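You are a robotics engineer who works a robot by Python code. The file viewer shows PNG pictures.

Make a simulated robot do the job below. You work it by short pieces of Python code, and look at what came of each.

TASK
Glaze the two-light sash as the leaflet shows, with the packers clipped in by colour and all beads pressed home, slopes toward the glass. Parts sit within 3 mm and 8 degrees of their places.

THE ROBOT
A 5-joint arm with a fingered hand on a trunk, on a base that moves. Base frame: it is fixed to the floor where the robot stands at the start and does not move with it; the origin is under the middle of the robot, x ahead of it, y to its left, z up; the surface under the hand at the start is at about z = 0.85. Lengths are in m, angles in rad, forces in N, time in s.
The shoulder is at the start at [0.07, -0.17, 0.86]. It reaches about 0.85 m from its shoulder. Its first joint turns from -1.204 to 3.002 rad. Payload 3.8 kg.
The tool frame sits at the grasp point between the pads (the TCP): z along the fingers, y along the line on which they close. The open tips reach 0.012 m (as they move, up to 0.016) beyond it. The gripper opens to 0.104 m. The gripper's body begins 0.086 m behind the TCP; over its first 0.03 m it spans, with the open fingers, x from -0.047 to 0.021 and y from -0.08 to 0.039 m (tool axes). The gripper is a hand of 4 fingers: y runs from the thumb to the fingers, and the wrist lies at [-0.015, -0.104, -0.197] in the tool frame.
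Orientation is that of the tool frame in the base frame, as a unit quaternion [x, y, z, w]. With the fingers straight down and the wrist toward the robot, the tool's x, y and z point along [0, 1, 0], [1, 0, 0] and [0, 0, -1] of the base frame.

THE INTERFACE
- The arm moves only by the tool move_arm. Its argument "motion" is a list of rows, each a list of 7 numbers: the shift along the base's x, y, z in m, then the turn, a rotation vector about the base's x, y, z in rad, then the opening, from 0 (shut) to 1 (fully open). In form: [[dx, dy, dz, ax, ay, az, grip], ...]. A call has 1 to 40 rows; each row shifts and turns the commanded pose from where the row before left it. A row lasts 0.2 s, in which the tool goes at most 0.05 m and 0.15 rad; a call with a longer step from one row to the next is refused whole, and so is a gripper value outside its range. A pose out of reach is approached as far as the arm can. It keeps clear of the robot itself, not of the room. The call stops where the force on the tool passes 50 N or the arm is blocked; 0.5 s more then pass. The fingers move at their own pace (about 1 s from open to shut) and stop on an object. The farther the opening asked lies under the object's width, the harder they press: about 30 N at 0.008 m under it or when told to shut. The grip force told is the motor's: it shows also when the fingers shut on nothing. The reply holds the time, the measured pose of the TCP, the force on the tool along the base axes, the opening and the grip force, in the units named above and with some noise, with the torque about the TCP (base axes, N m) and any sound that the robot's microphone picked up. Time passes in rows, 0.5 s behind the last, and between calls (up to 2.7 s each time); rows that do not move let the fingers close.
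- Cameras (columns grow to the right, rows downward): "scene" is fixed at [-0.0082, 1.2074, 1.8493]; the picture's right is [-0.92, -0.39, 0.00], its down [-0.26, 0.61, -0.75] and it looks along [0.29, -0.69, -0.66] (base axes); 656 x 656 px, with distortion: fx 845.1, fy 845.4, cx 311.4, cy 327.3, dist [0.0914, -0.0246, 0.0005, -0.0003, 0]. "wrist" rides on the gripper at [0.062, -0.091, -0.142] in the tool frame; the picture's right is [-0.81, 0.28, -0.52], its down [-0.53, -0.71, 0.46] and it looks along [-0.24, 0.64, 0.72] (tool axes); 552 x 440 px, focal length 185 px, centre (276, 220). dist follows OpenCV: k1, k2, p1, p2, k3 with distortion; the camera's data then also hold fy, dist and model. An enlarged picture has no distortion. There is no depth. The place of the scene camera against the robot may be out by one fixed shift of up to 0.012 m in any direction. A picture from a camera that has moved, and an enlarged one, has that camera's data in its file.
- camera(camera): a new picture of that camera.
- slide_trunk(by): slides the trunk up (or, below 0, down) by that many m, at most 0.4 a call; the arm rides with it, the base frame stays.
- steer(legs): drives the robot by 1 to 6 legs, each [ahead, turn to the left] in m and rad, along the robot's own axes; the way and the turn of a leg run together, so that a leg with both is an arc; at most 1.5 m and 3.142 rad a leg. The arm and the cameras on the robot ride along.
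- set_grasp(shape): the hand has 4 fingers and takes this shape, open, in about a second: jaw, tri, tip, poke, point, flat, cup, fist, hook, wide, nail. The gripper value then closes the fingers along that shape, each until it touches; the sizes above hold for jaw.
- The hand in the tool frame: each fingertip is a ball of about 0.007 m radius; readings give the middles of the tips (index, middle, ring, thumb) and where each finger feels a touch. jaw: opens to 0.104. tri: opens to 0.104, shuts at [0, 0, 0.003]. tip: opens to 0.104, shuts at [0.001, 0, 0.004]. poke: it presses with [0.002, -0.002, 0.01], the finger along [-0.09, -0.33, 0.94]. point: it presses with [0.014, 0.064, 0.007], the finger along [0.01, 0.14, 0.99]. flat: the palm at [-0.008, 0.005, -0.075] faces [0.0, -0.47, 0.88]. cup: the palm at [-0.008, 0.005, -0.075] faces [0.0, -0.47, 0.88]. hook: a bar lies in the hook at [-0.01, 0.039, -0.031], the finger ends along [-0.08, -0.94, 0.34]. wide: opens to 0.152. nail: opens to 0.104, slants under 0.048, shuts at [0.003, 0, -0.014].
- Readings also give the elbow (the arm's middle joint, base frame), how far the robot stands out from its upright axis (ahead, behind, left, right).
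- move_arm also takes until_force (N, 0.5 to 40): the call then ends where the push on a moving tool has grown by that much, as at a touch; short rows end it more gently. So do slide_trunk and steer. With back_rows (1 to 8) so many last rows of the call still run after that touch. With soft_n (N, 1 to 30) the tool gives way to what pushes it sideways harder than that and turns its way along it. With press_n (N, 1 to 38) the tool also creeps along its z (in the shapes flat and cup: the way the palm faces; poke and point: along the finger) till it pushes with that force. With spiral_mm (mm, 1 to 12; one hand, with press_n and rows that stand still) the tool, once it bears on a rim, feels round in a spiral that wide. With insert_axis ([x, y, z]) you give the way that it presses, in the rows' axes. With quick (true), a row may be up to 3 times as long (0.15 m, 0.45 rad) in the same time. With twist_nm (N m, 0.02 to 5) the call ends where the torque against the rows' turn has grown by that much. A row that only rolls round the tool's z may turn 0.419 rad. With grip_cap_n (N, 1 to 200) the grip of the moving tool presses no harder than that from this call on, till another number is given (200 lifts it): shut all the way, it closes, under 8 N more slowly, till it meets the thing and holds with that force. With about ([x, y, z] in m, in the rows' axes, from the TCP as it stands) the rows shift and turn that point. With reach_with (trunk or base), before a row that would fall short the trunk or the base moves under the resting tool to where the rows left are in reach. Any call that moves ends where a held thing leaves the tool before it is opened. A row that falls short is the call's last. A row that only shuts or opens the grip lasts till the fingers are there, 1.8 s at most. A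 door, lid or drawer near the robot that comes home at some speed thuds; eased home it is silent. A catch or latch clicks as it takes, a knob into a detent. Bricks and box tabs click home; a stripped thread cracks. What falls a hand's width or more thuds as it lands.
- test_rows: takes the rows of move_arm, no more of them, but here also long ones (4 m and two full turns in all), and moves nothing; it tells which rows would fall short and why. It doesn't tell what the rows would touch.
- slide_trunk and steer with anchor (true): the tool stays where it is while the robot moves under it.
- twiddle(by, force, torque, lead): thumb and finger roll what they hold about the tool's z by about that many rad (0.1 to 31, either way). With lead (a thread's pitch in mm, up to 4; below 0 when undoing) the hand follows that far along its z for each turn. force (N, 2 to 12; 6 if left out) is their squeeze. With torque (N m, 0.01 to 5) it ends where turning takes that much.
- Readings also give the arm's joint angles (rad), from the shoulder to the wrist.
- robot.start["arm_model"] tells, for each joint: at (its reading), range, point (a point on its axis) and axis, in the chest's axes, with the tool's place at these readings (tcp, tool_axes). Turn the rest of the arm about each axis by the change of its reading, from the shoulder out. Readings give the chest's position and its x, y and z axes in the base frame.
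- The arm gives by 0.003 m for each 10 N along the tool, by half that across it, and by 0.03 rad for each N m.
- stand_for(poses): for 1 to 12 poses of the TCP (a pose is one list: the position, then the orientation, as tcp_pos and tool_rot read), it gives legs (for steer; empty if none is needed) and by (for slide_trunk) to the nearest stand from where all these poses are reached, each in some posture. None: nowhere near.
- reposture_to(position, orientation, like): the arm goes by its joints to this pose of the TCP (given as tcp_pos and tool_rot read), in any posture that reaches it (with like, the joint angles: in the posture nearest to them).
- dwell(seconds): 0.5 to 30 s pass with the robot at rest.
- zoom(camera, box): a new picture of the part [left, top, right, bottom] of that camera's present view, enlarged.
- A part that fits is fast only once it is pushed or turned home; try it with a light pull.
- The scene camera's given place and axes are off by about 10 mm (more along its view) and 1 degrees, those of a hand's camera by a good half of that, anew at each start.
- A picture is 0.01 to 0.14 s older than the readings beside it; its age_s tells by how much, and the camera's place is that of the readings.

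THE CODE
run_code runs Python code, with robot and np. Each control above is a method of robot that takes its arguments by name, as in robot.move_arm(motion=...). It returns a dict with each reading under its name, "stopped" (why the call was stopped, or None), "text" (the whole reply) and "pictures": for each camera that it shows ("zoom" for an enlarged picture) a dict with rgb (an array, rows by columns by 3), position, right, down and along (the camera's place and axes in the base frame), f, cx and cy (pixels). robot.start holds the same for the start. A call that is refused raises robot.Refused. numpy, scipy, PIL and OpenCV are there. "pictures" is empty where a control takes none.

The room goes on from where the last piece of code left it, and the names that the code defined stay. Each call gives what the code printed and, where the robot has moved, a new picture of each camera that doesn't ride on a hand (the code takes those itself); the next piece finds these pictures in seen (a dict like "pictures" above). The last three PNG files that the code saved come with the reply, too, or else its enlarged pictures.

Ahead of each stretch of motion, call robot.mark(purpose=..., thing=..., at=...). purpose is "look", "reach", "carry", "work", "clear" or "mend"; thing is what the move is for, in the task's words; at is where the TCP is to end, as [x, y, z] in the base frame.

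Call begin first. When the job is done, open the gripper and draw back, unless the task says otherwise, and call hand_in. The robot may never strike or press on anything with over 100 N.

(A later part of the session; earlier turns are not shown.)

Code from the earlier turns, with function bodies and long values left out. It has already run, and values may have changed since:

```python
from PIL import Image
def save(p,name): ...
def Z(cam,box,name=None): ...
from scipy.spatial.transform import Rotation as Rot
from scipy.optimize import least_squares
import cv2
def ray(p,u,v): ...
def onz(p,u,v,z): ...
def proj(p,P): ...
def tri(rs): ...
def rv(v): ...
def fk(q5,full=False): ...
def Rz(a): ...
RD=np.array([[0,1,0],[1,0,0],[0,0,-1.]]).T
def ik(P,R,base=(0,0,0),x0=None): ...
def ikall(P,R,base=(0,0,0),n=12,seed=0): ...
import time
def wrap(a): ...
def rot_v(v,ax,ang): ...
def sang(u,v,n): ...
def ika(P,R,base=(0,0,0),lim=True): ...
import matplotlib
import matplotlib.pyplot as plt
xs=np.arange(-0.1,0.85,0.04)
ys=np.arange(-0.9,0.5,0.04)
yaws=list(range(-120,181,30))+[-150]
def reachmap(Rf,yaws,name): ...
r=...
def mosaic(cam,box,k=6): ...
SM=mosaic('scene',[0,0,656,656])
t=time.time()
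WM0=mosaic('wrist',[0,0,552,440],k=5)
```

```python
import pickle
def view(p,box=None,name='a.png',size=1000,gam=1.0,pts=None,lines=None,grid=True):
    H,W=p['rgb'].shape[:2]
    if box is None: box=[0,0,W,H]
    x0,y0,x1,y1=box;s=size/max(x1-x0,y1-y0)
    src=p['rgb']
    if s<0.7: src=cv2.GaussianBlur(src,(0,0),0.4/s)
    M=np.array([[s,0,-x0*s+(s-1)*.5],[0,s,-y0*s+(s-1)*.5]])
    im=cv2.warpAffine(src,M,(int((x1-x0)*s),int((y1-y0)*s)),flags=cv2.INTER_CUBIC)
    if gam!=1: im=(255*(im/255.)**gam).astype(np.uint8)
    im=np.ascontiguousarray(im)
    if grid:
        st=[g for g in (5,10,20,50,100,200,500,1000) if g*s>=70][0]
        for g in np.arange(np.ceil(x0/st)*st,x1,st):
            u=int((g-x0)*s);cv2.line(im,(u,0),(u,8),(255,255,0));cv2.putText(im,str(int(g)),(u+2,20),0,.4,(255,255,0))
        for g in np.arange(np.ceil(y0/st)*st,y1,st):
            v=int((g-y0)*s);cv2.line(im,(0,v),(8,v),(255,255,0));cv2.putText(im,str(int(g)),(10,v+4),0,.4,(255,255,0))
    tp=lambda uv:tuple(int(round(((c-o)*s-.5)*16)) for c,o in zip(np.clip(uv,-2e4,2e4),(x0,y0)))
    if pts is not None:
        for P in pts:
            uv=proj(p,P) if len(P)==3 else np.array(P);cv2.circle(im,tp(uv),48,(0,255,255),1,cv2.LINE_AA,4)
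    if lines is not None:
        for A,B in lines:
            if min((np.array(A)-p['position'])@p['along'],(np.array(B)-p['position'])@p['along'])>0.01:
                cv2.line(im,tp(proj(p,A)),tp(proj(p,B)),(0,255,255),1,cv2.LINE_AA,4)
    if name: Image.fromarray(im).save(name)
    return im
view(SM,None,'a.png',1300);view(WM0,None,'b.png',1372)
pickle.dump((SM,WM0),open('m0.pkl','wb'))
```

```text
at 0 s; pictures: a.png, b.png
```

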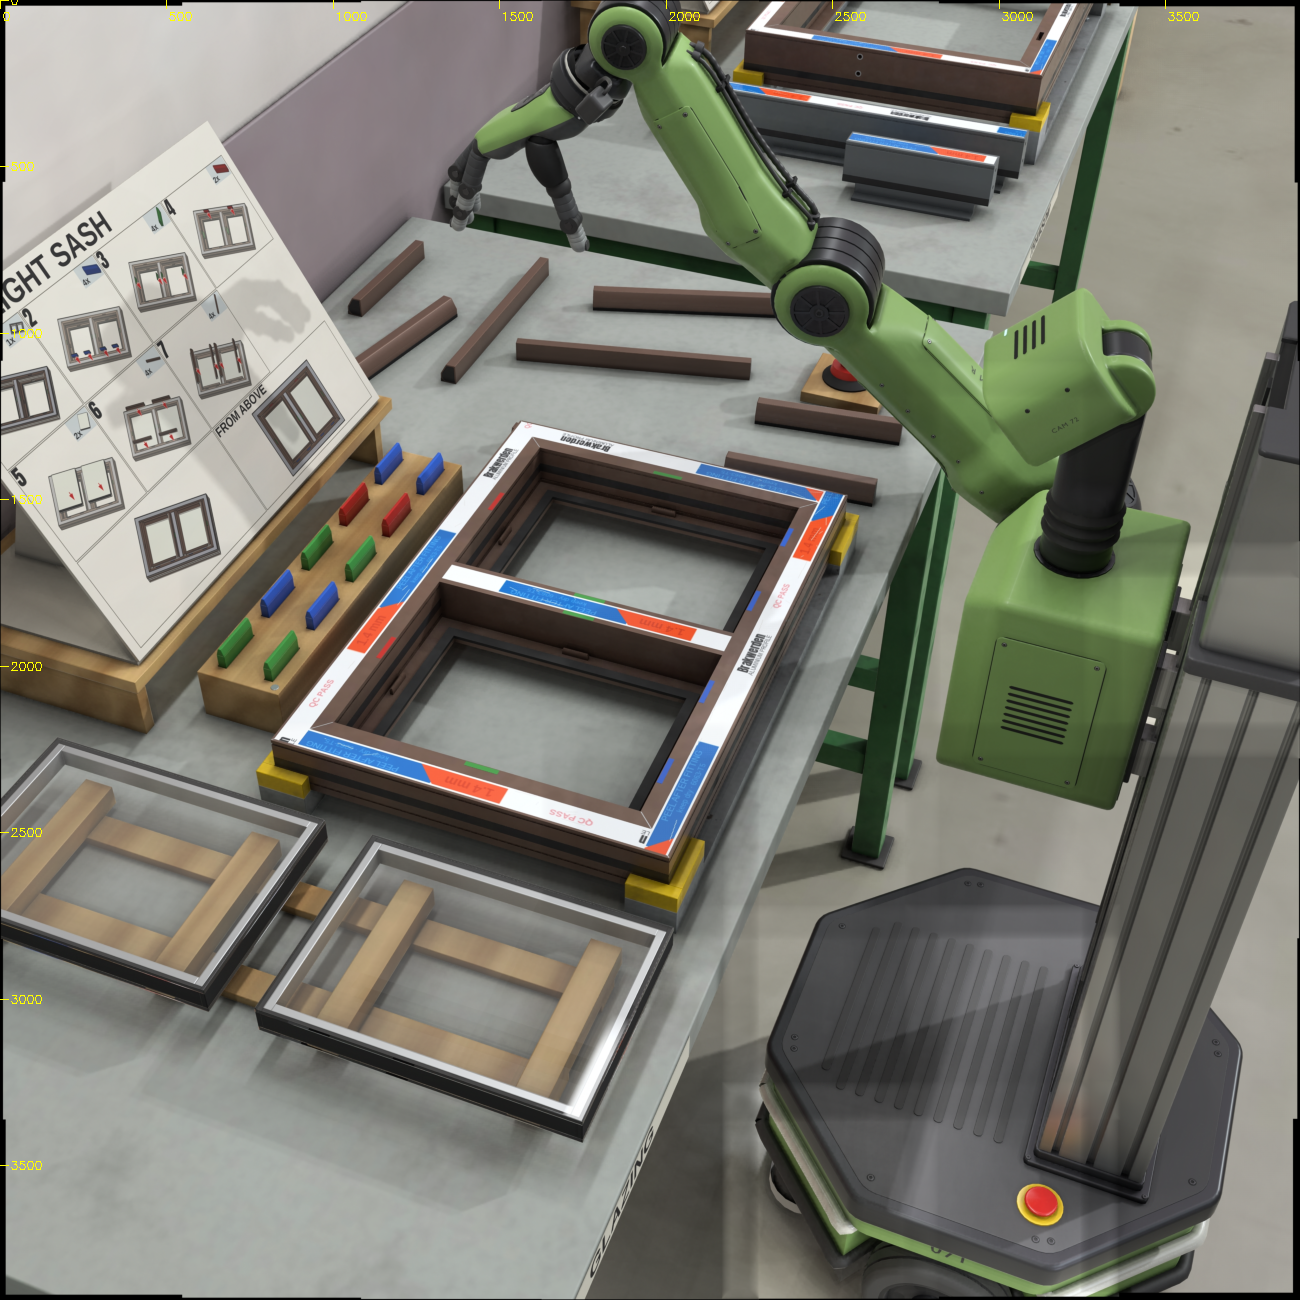

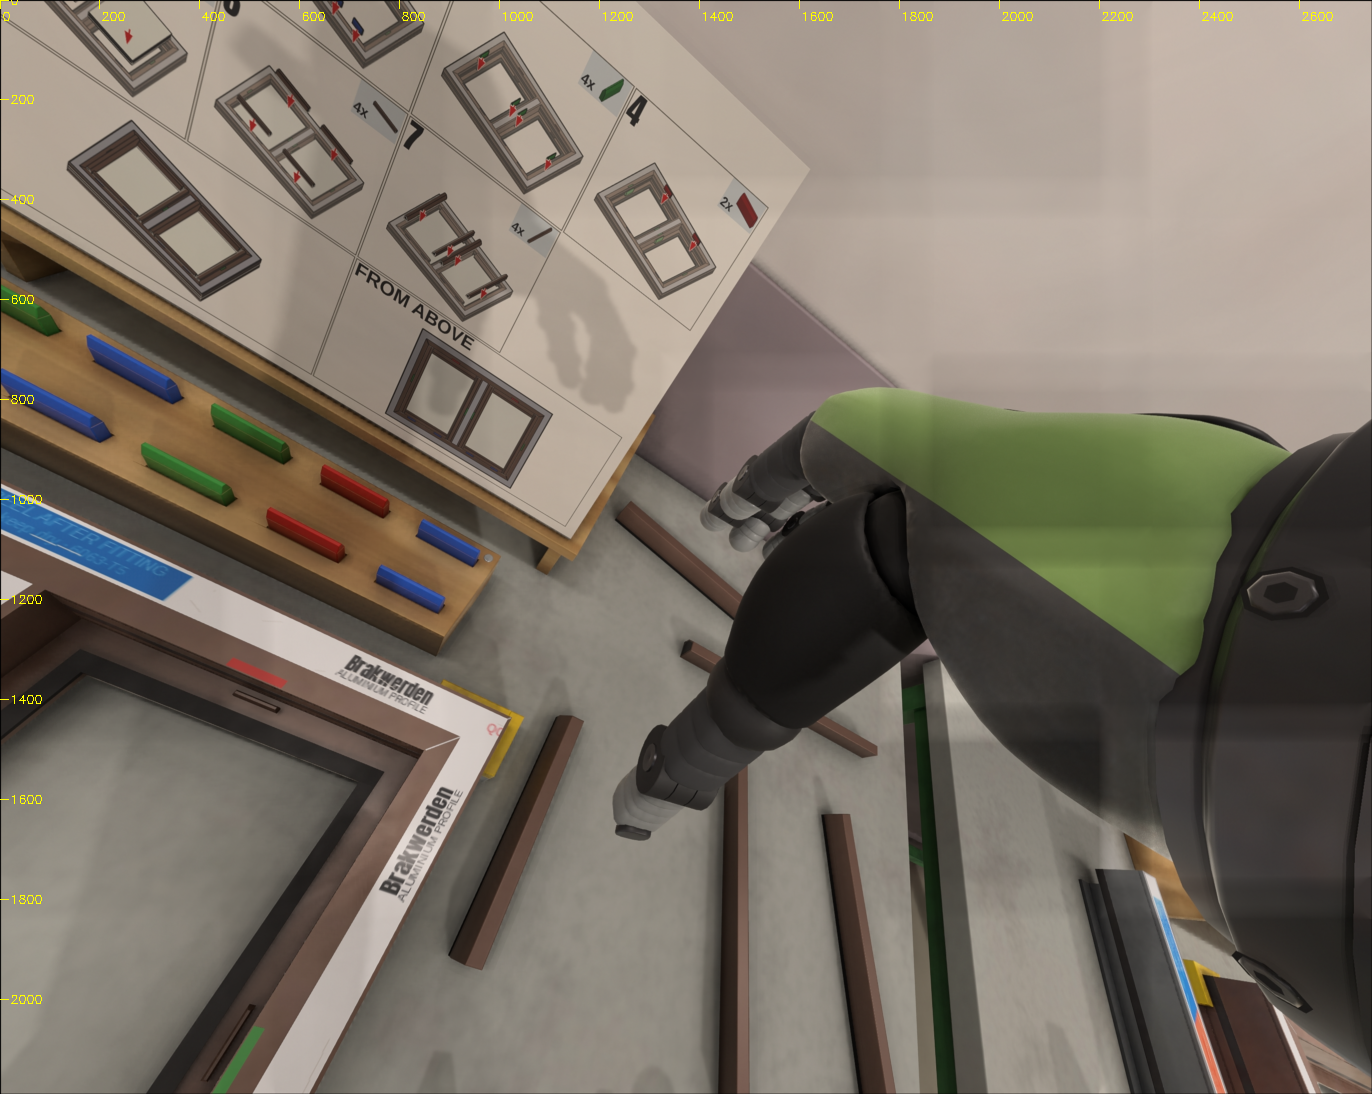

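```python
view(SM,[1050,1150,2150,1950],'a.png',1100,gam=.75);view(WM0,[0,950,1200,2189],'b.png',1239,gam=.75);view(SM,[950,450,2050,1250],'c.png',1100,gam=.75)
```

```text
at 0 s; pictures: a.png, b.png, c.png
```

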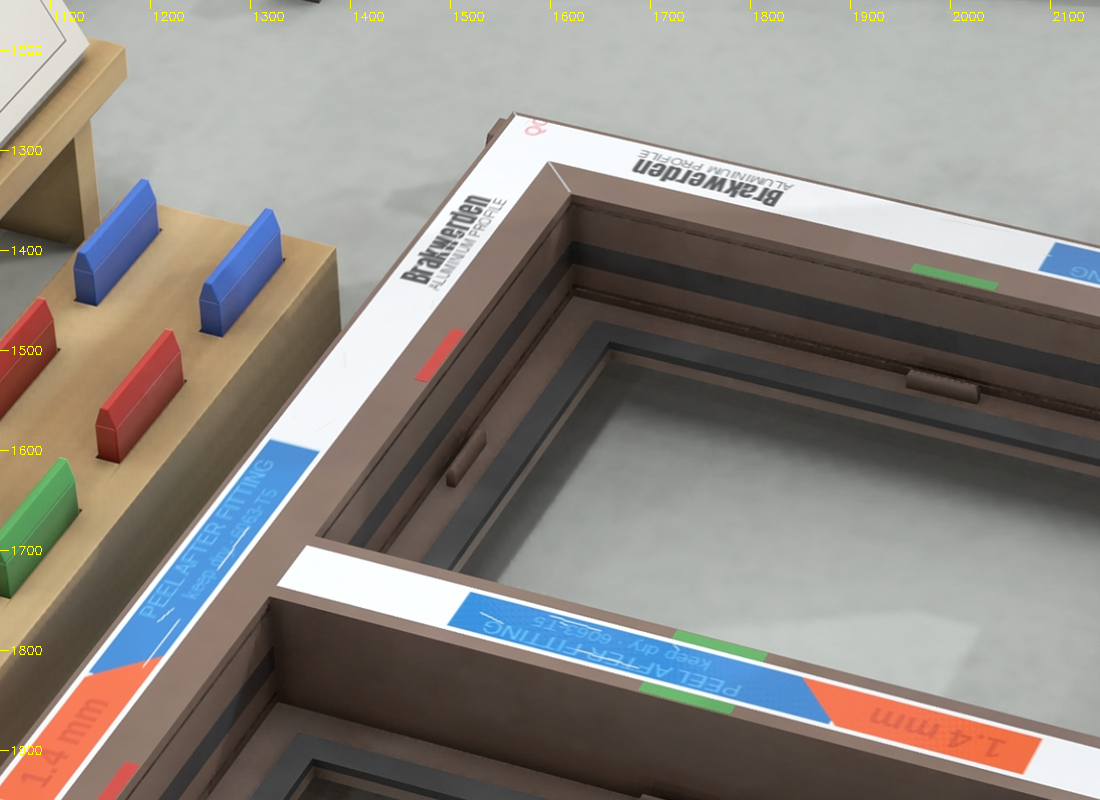

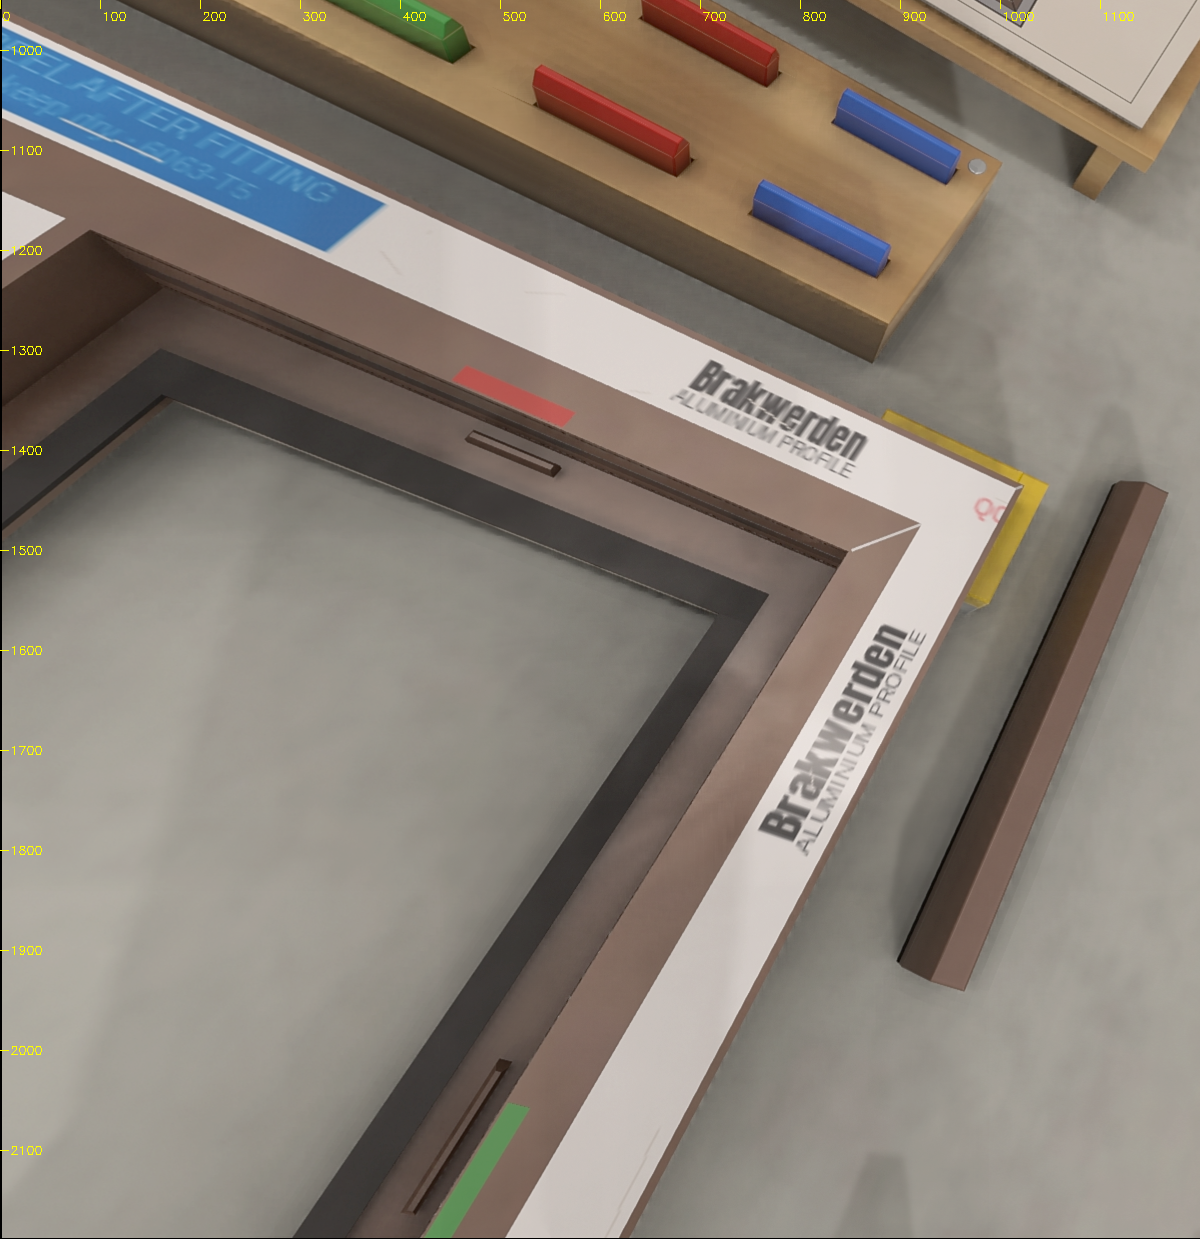

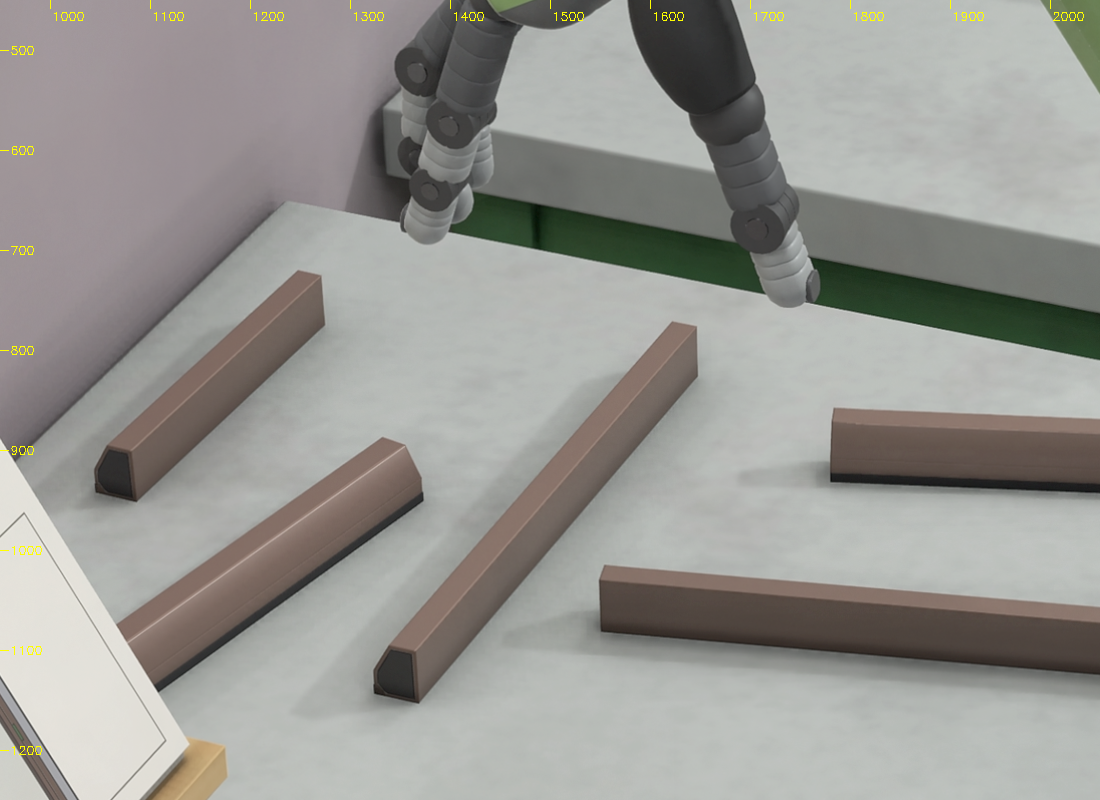

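```python
view(WM0,[1100,900,2000,1800],'a.png',900,gam=.75);view(WM0,[2000,1600,2700,2189],'b.png',700,gam=.75);view(SM,[2100,0,3300,700],'c.png',1200,gam=.75)
```

```text
at 0 s; pictures: a.png, b.png, c.png
```

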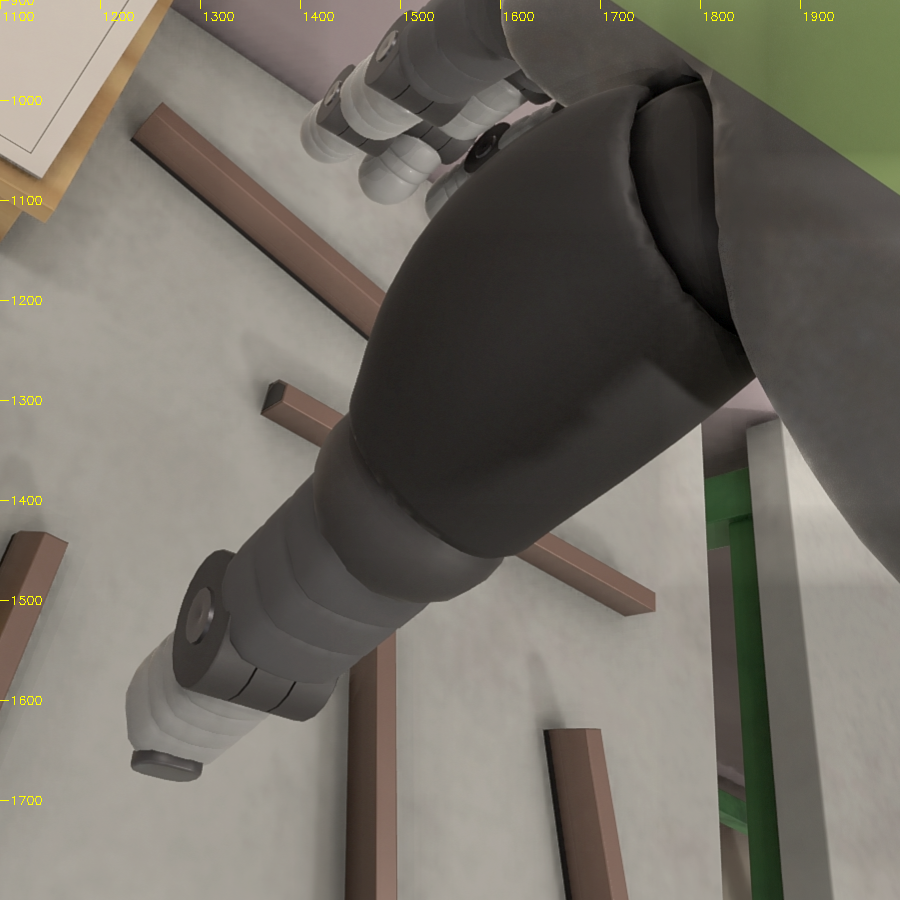

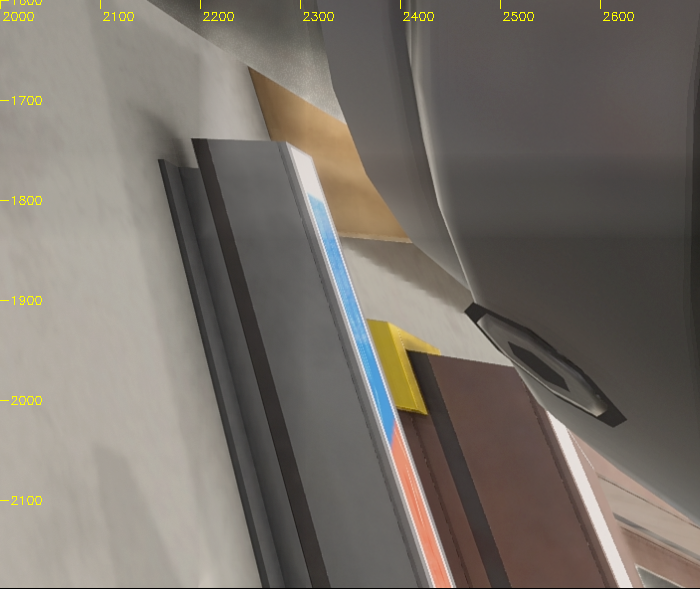

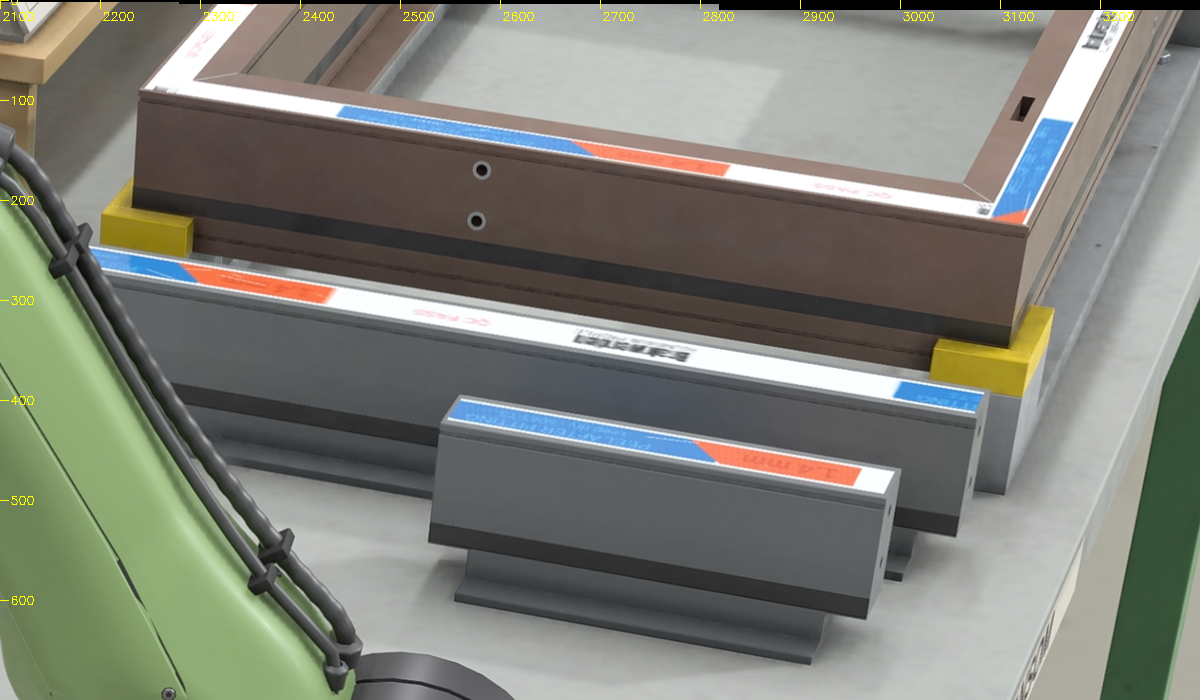

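```python
def Rq(q): return Rot.from_quat(q).as_matrix()
st=robot.start
WM0['tp']=np.array(st['tcp_pos']);WM0['tR']=Rq(st['tool_rot'])
def axes(p): return np.stack([p['right'],p['down'],p['along']],1)
WC_p=WM0['tR'].T@(WM0['position']-WM0['tp']);WC_R=WM0['tR'].T@axes(WM0);print(WC_p,WC_R.T)
CAL={'scene':np.zeros(6),'wrist':np.zeros(6)}
def cor(p,c=None):
    c=CAL[p['cam']] if c is None else c
    A=axes(p);o=dict(p);o['position']=p['position']+A@c[:3];B=A@rv(c[3:6])
    o['right'],o['down'],o['along']=B.T
    return o
C0={'tape_in':((1601,1312),(920,1474)),'in':((1622,1344),(850,1500)),'out':((1564,1263),(1023,1437)),'bo':((1321,1589),(385,1155)),'bi':((1369,1602),(327,1201)),
'mt':((1356,1696),(65,1168)),'mi':((1366,1686),(91,1181)),'r1':((1502,1479),(575,1362)),'r2':((1478,1532),(453,1331)),'g1':((1963,1413),(529,2058)),
'gask':((1648,1471),(769,1545)),'leaf':((1116,1191),(1132,1053)),'stand':((1385,1397),(887,1275)),'b3a':((1369,1151),(1362,1313)),'b3b':((1366,1101),(1381,1298)),
'b3c':((1647,777),(1755,1510)),'b3d':((1647,826),(1725,1516)),'b5a':((1781,931),(1644,1631)),'b5b':((1784,858),(1700,1629)),'n1':((2233,207),(2407,1950)),'n2':((2240,90),(2515,1966)),'n3':((2204,207),(2388,1921)),'n4':((2282,265),(2396,2022)),'lt':((622,366),(1620,335))}
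tips={'th':([0,-.0582,.002],(1738,733),(1272,1615)),'ix':([.006,.0576,.0033],(1377,672),(1430,1035)),'md':([-.0114,.059,.0038],(1402,652),(1492,1070))}
names=list(C0);top=['tape_in','in','out','bo','bi','mt','mi','r1','r2','g1'];tab=['b3a','b3d','b5a']
def res(x,pr=False):
    s=cor(SM,x[:6]);w=cor(WM0,x[6:12]);P=x[14:].reshape(-1,3);r=[]
    for n,X in zip(names,P):
        e=np.r_[(proj(s,X)-C0[n][0])/2,(proj(w,X)-C0[n][1])/2];r+=list(e)
        if n in top: r.append((X[2]-x[12])/.0002)
        if n in tab: r.append((X[2]-x[13])/.0003)
        if pr: print(n,X,e*2)
    for n,(t,a,b) in tips.items():
        X=WM0['tp']+WM0['tR']@t;e=np.r_[(proj(s,X)-a)/5,(proj(w,X)-b)/8];r+=list(e)
        if pr: print(n,e)
    r+=list(x[:3]/.012)+list(x[3:6]/.015)+list(x[6:9]/.005)+list(x[9:12]/.009)
    return np.array(r)
x0=np.r_[np.zeros(12),.93,.85,np.ravel([tri([ray(SM,*C0[n][0]),ray(WM0,*C0[n][1])])[0] for n in names])]
s=least_squares(res,x0,loss='soft_l1');res(s.x,True);print(s.x[:14]);print(np.sqrt(np.diag(np.linalg.inv(s.jac.T@s.jac)))[:14])
CAL['scene']=s.x[:6];CAL['wrist']=s.x[6:12]
```

```text
[ 0.0636 -0.0912 -0.1421] [[-0.81    0.2757 -0.5176]
 [-0.5338 -0.7121  0.4562]
 [-0.2428  0.6458  0.7239]]
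tape_in [ 0.569  -0.0089  0.9196] [-1.6756 -0.0478 -0.0094  1.3737]
in [0.5556 0.0044 0.9196] [-1.487  -0.7897 -0.3232  1.0627]
out [ 0.5912 -0.0303  0.9196] [ 0.3144 -0.7487 -0.3826 -0.346 ]
bo [0.5847 0.1557 0.9196] [ 0.3589  0.6733  0.273  -0.2156]
bi [0.569  0.1556 0.9196] [ 0.0545 -0.004   0.0021 -0.0506]
mt [0.5524 0.1971 0.9196] [ 0.3739  0.2     0.0847 -0.2737]
mi [0.5521 0.1915 0.9196] [ 0.0127 -0.5839 -0.1747 -0.1338]
r1 [0.5591 0.0847 0.9196] [-0.0092  0.1609  0.0647  0.032 ]
r2 [0.5542 0.1117 0.9196] [ 0.1485 -0.1578 -0.0552 -0.1535]
g1 [ 0.4414 -0.002   0.9196] [ 1.2932  0.9643  0.1759 -0.4919]
gask [0.5418 0.017  0.8822] [-1.3481 -0.103  -0.0143  1.0959]
leaf [0.7336 0.0064 0.9326] [ 0.026   0.0206  0.0198 -0.0369]
stand [0.624  0.0349 0.8998] [ 1.6405  0.4672  0.3361 -1.853 ]
b3a [ 0.729  -0.1577  0.8527] [-0.2011  0.2112  0.1762  0.2808]
b3b [ 0.7276 -0.155   0.8756] [-0.8672 -0.4405 -0.4451  1.4105]
b3c [ 0.733  -0.4102  0.8742] [-0.6142 -0.1536 -0.133   0.8783]
b3d [ 0.7333 -0.4106  0.8527] [ 0.27   -0.1378 -0.1617 -0.3248]
b5a [ 0.6536 -0.3571  0.8527] [ 0.451  -0.3466 -0.3669 -0.4492]
b5b [ 0.6592 -0.3729  0.8742] [-0.0465  0.0039  0.0083  0.0508]
n1 [ 0.6758 -0.9338  0.9119] [-0.2888 -0.7831 -0.9161  0.7354]
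n2 [ 0.6824 -0.9569  0.9548] [ 0.9205  1.8465  2.1749 -2.6326]
n3 [ 0.6911 -0.9394  0.9065] [ 0.3119  0.8047  0.9652 -0.7971]
n4 [ 0.63   -0.866   0.9193] [-0.2923 -1.4248 -1.6142  0.9316]
lt [0.8786 0.0012 1.1843] [-0.016   0.6133  0.5334 -0.1963]
th [ 0.0163  0.0189  0.2205 -0.7297]
ix [ 0.6298  0.371  -0.1871  0.2437]
md [-0.1207 -0.4387 -0.2506  0.7065]
[ 0.0029  0.0112  0.006   0.0005  0.0126  0.0021  0.0009  0.0042  0.0116  0.0017 -0.0042  0.0056  0.9196  0.8527]
[0.0085 0.0072 0.0118 0.004  0.0051 0.0054 0.0011 0.0016 0.002  0.0052 0.0047 0.0051 0.0025 0.0034]
at 0 s; pictures: none, as the robot has not moved
```

```python
def ortho(p,z,xr,yr,res=0.001,name='a.png',gam=.8,step=0.05,marks=None,calib=True):
    c=cor(p) if calib else p
    xs=np.arange(xr[1],xr[0],-res);ys=np.arange(yr[1],yr[0],-res)
    X,Y=np.meshgrid(xs,ys,indexing='ij');P=np.stack([X,Y,np.full_like(X,z)],-1)
    uv=proj(c,P).astype(np.float32);uv[(P-c['position'])@c['along']<0]=-1
    src=p['rgb'];k=np.median(np.linalg.norm(np.diff(uv,axis=0),axis=-1))
    if k>1.5: src=cv2.GaussianBlur(src,(0,0),0.35*k)
    im=cv2.remap(src,uv[...,0]-.5,uv[...,1]-.5,cv2.INTER_LINEAR);im=np.ascontiguousarray((255*(im/255.)**gam).astype(np.uint8))
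    if step:
        for g in np.arange(np.ceil(xr[0]/step)*step,xr[1],step):
            v=int(round((xr[1]-g)/res));cv2.line(im,(0,v),(10,v),(255,255,0));cv2.putText(im,'%.3f'%g,(12,v+4),0,.4,(255,255,0))
        for g in np.arange(np.ceil(yr[0]/step)*step,yr[1],step):
            u=int(round((yr[1]-g)/res));cv2.line(im,(u,0),(u,10),(255,255,0));cv2.putText(im,'%.3f'%g,(u-15,22),0,.4,(255,255,0))
    for m in (marks or []):
        m=np.array(m,float).reshape(-1,2);uv=np.stack([(yr[1]-m[:,1])/res,(xr[1]-m[:,0])/res],1)
        if len(m)==1: cv2.circle(im,tuple((uv[0]*16).astype(int)),48,(0,255,255),1,cv2.LINE_AA,4)
        else: cv2.polylines(im,[(uv*16).astype(np.int32)],True,(0,255,255),1,cv2.LINE_AA,4)
    if name: Image.fromarray(im).save(name)
    return im
ortho(SM,0.9196,[0.2,0.75],[-0.1,0.8],0.0006,'a.png');ortho(SM,0.8527,[0.1,1.1],[-0.6,1.0],0.001,'b.png',step=.1)
```

```text
at 0 s; pictures: a.png, b.png
```

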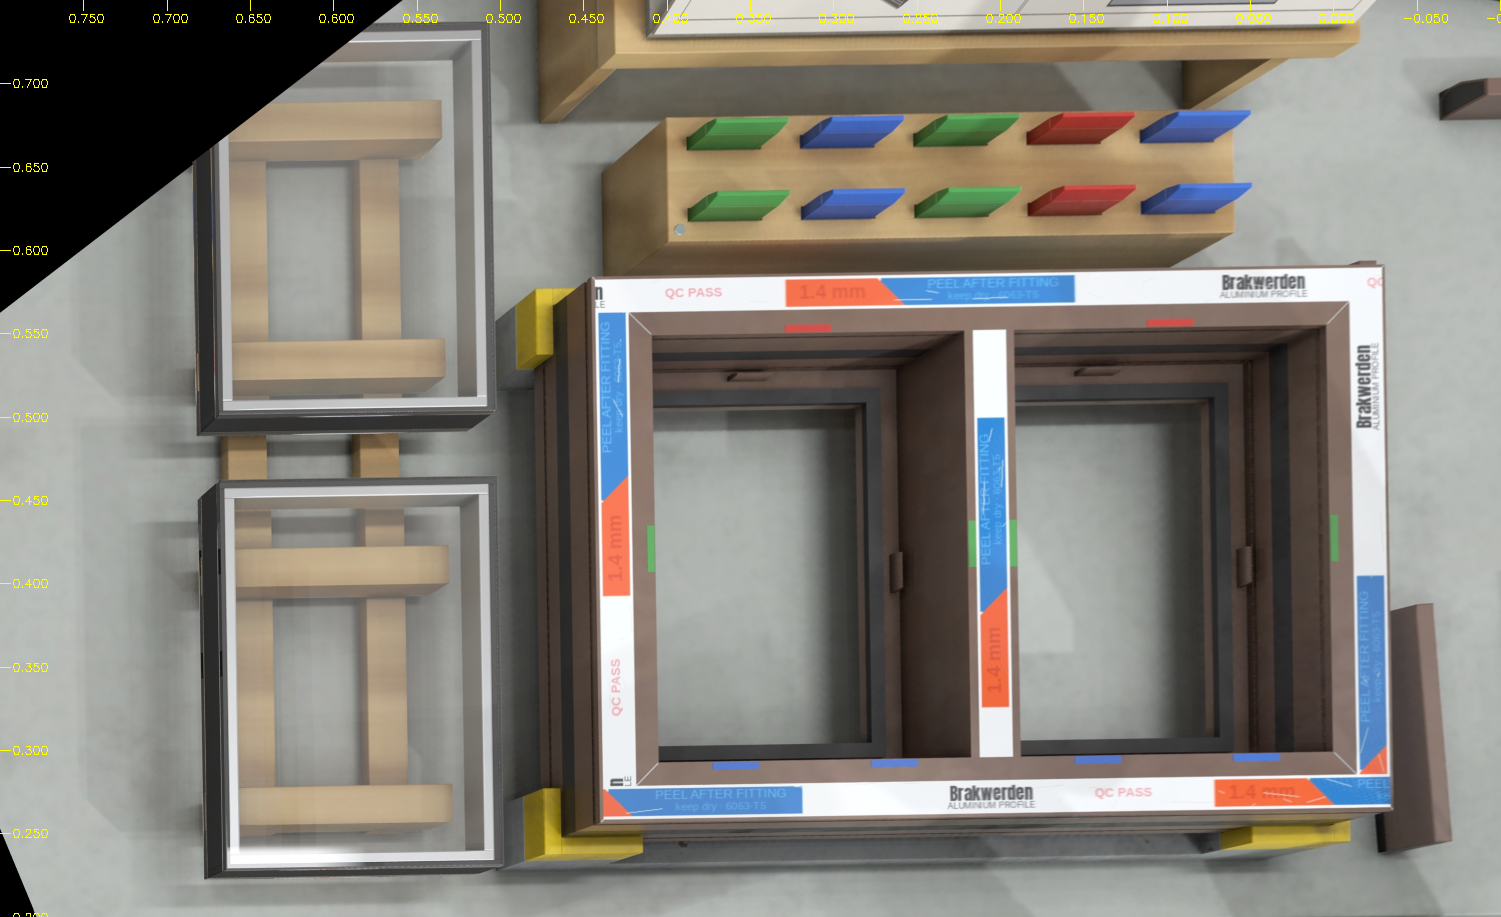

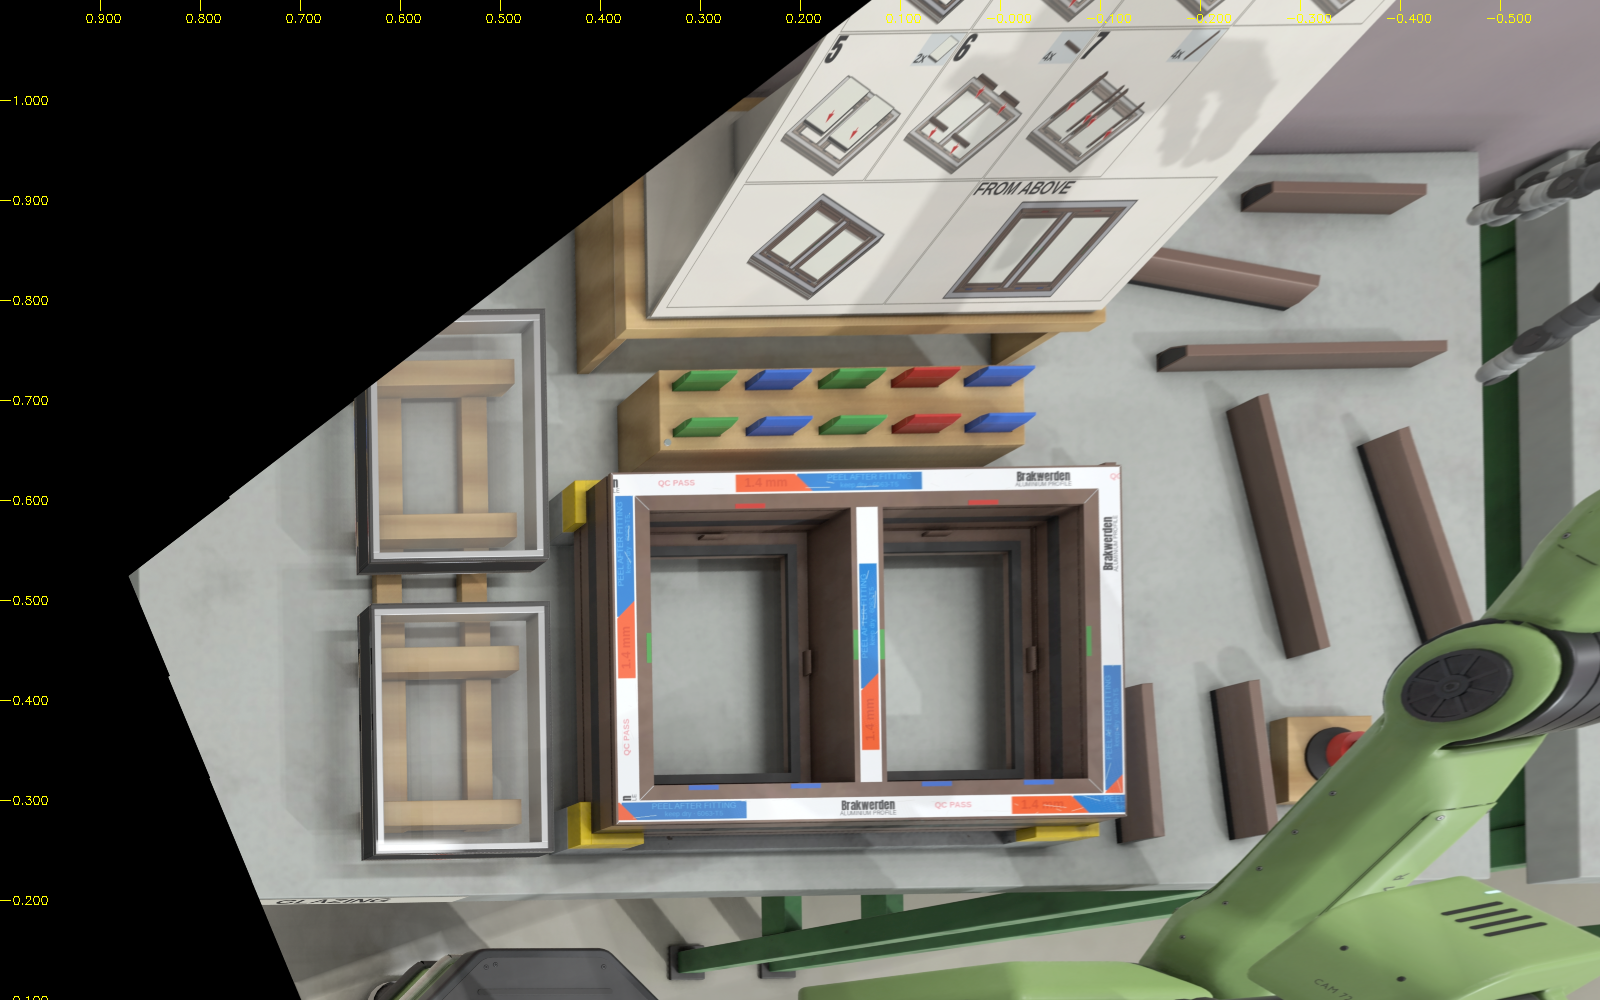

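```python
src=np.float32([[622,366],[1137,1207],[420,1985]])
sc=cor(SM)
# leaflet plane
P_tr=np.array([0.8786,0.0012,1.1843]);P_br=np.array([0.7336,0.0064,0.9326]);P_br2,_=tri([ray(sc,1140,1193),ray(cor(WM0),1143,1077)]);P_bl=onz(sc,420,1985,P_br2[2]);print(P_br2,P_bl)
ex=(P_br2-P_bl);Lw=np.linalg.norm(ex);ex/=Lw;ey=P_br2-P_tr;ey-=ex*(ey@ex);Lh=np.linalg.norm(ey);ey/=Lh;print(Lw,Lh)
def rect(p,O,ex,ey,w,h,res):
    U,V=np.meshgrid(np.arange(0,w,res),np.arange(0,h,res));uv=proj(p,O+U[...,None]*ex+V[...,None]*ey).astype(np.float32)
    return cv2.remap(p['rgb'],uv[...,0]-.5,uv[...,1]-.5,cv2.INTER_CUBIC)
im=rect(sc,P_tr-ex*Lw,ex,ey,Lw,Lh,0.00025);Image.fromarray(im).save('a.png')
view(SM,[1100,1300,1400,1650],'b.png',1050,gam=.8)
view(SM,[620,1700,1060,2100],'c.png',1100,gam=.8)
```

```text
[ 0.73   -0.0024  0.9274] [0.7232 0.4144 0.9274]
0.41684050476953904 0.29677330892359044
at 0 s; pictures: a.png, b.png, c.png
```

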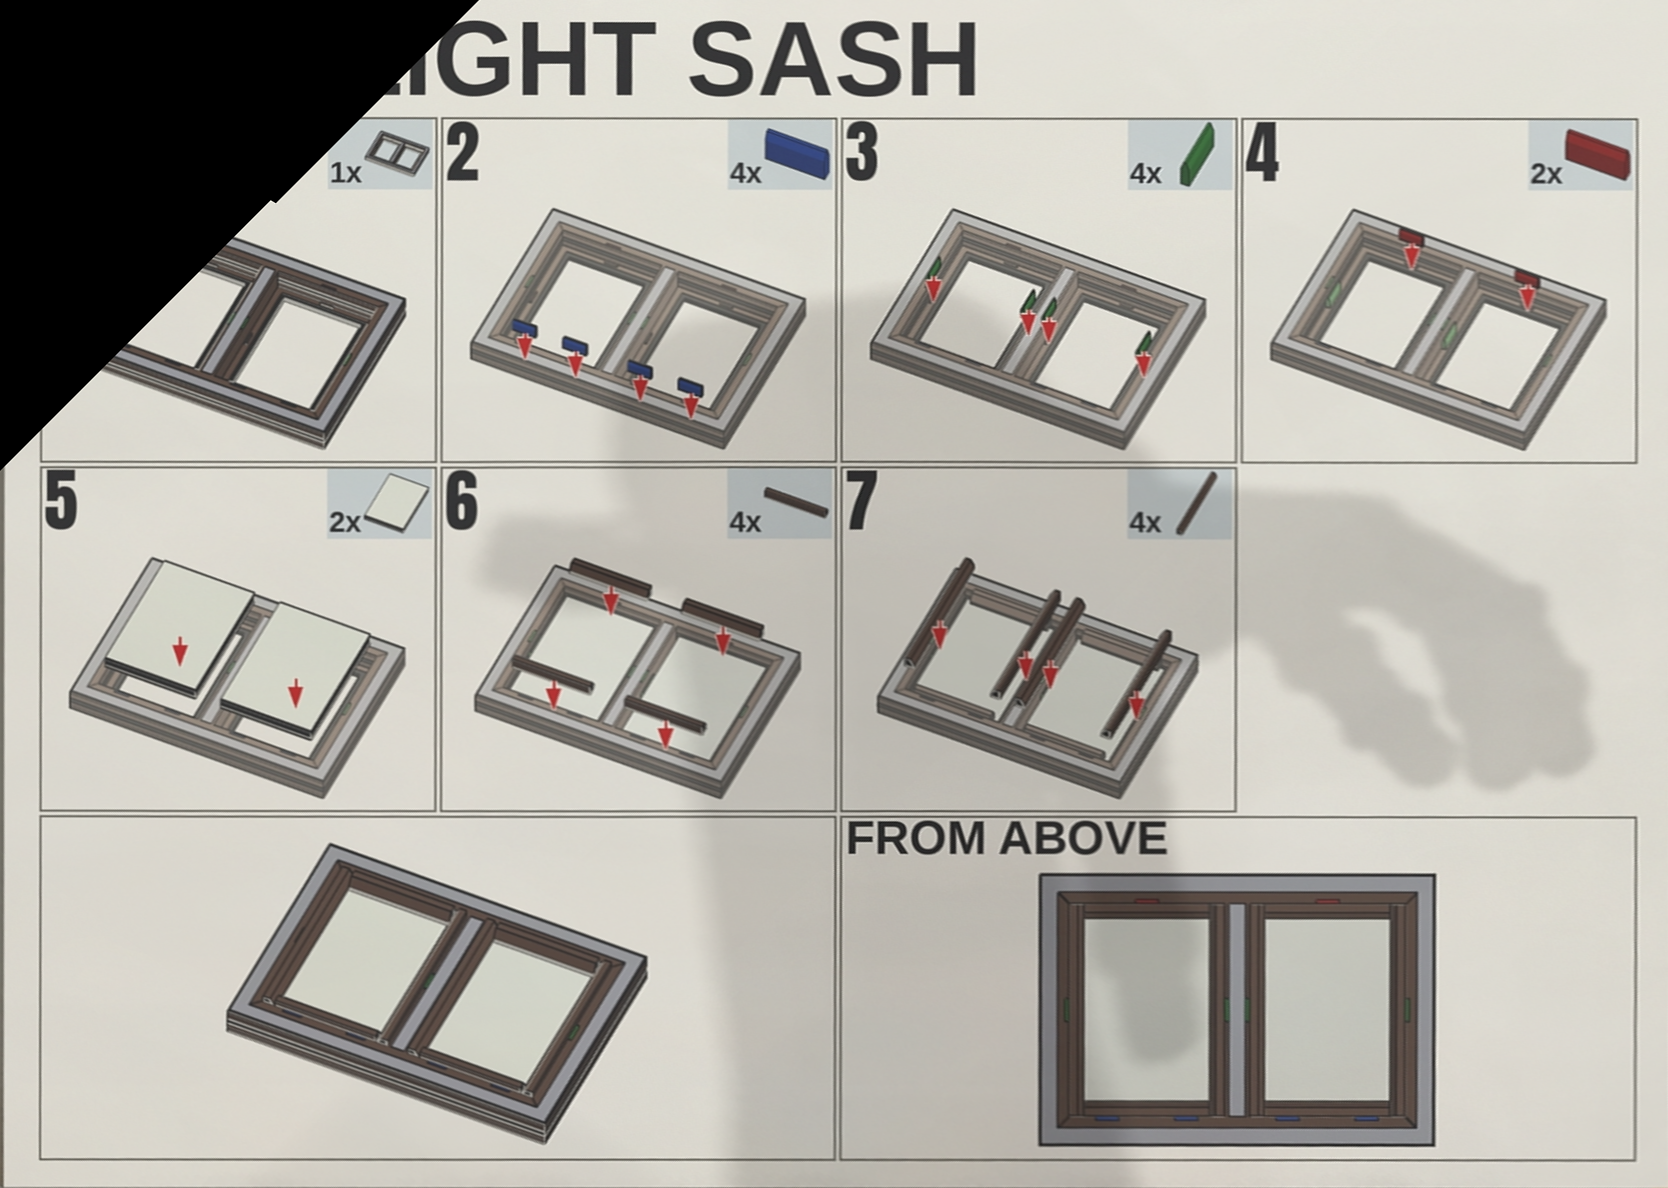

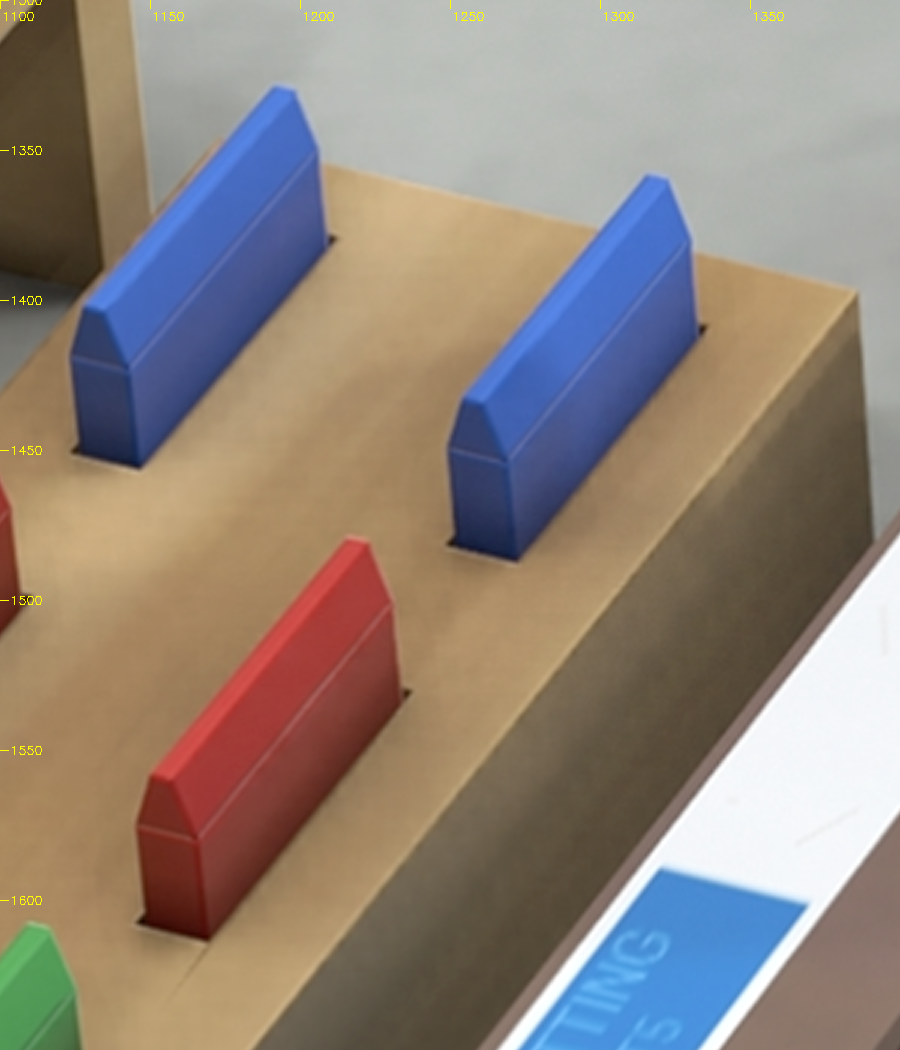

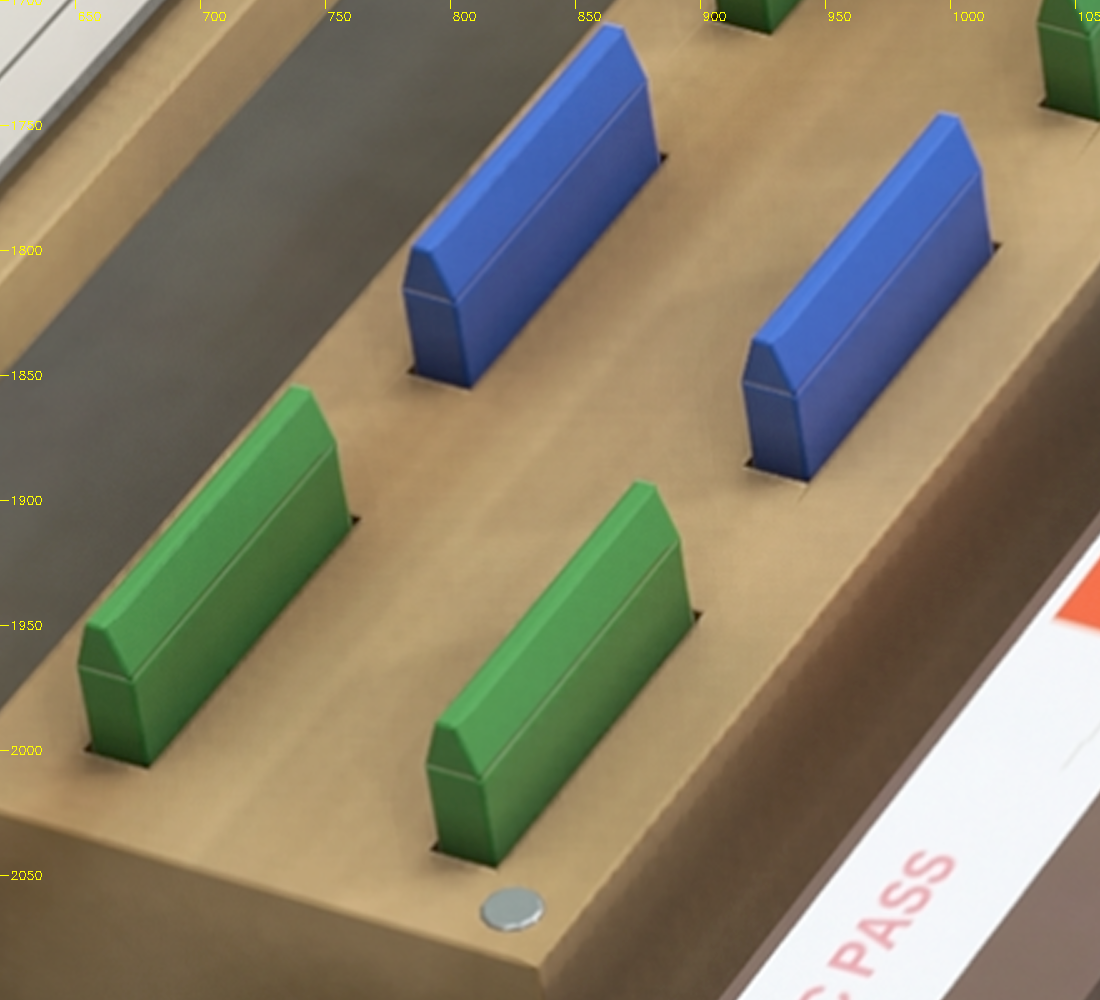

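```python
def onplane(p,u,v,O,n):
    o,d=ray(p,u,v);return o+d*((np.array(O)-o)@n)/(d@n)
yaw_s=np.arctan2(0.5556-0.5485,0.409-0.004);print(np.degrees(yaw_s))
ey_s=np.array([-np.sin(yaw_s),np.cos(yaw_s),0]);ex_s=np.array([np.cos(yaw_s),np.sin(yaw_s),0])
g=lambda u,v:(620+u/2.5,1700+v/2.5)
B=onz(sc,*g(497,866),0.8998);print('base',B,onz(sc,*g(437,851),0.8998),onz(sc,*g(694,619),0.8998))
for uv in [(481,779),(427,766),(456,727),(436,722)]: print(onplane(sc,*g(*uv),B,ey_s)-B)
Image.fromarray(np.hstack([rect(sc,P_tr-ex*Lw+ex*x+ey*0.029,ex,ey,0.022,0.02,0.00005) for x in (0.188,0.289,0.389)])).save('a.png')
Image.fromarray(rect(sc,P_tr-ex*Lw+ex*0.25+ey*0.212,ex,ey,0.12,0.08,0.0001)).save('b.png')
wc=cor(WM0)
Image.fromarray(rect(wc,P_tr-ex*Lw+ex*0.21+ey*0.115,ex,ey,0.16,0.18,0.00015)).save('c.png')
```

```text
1.0043416496584159
base [0.631  0.3695 0.8998] [0.6383 0.3699 0.8998] [0.632  0.3257 0.8998]
[0.0001 0.     0.0128]
[0.0069 0.0001 0.0124]
[0.0022 0.     0.0196]
[0.0047 0.0001 0.0195]
at 0 s; pictures: a.png, b.png, c.png
```

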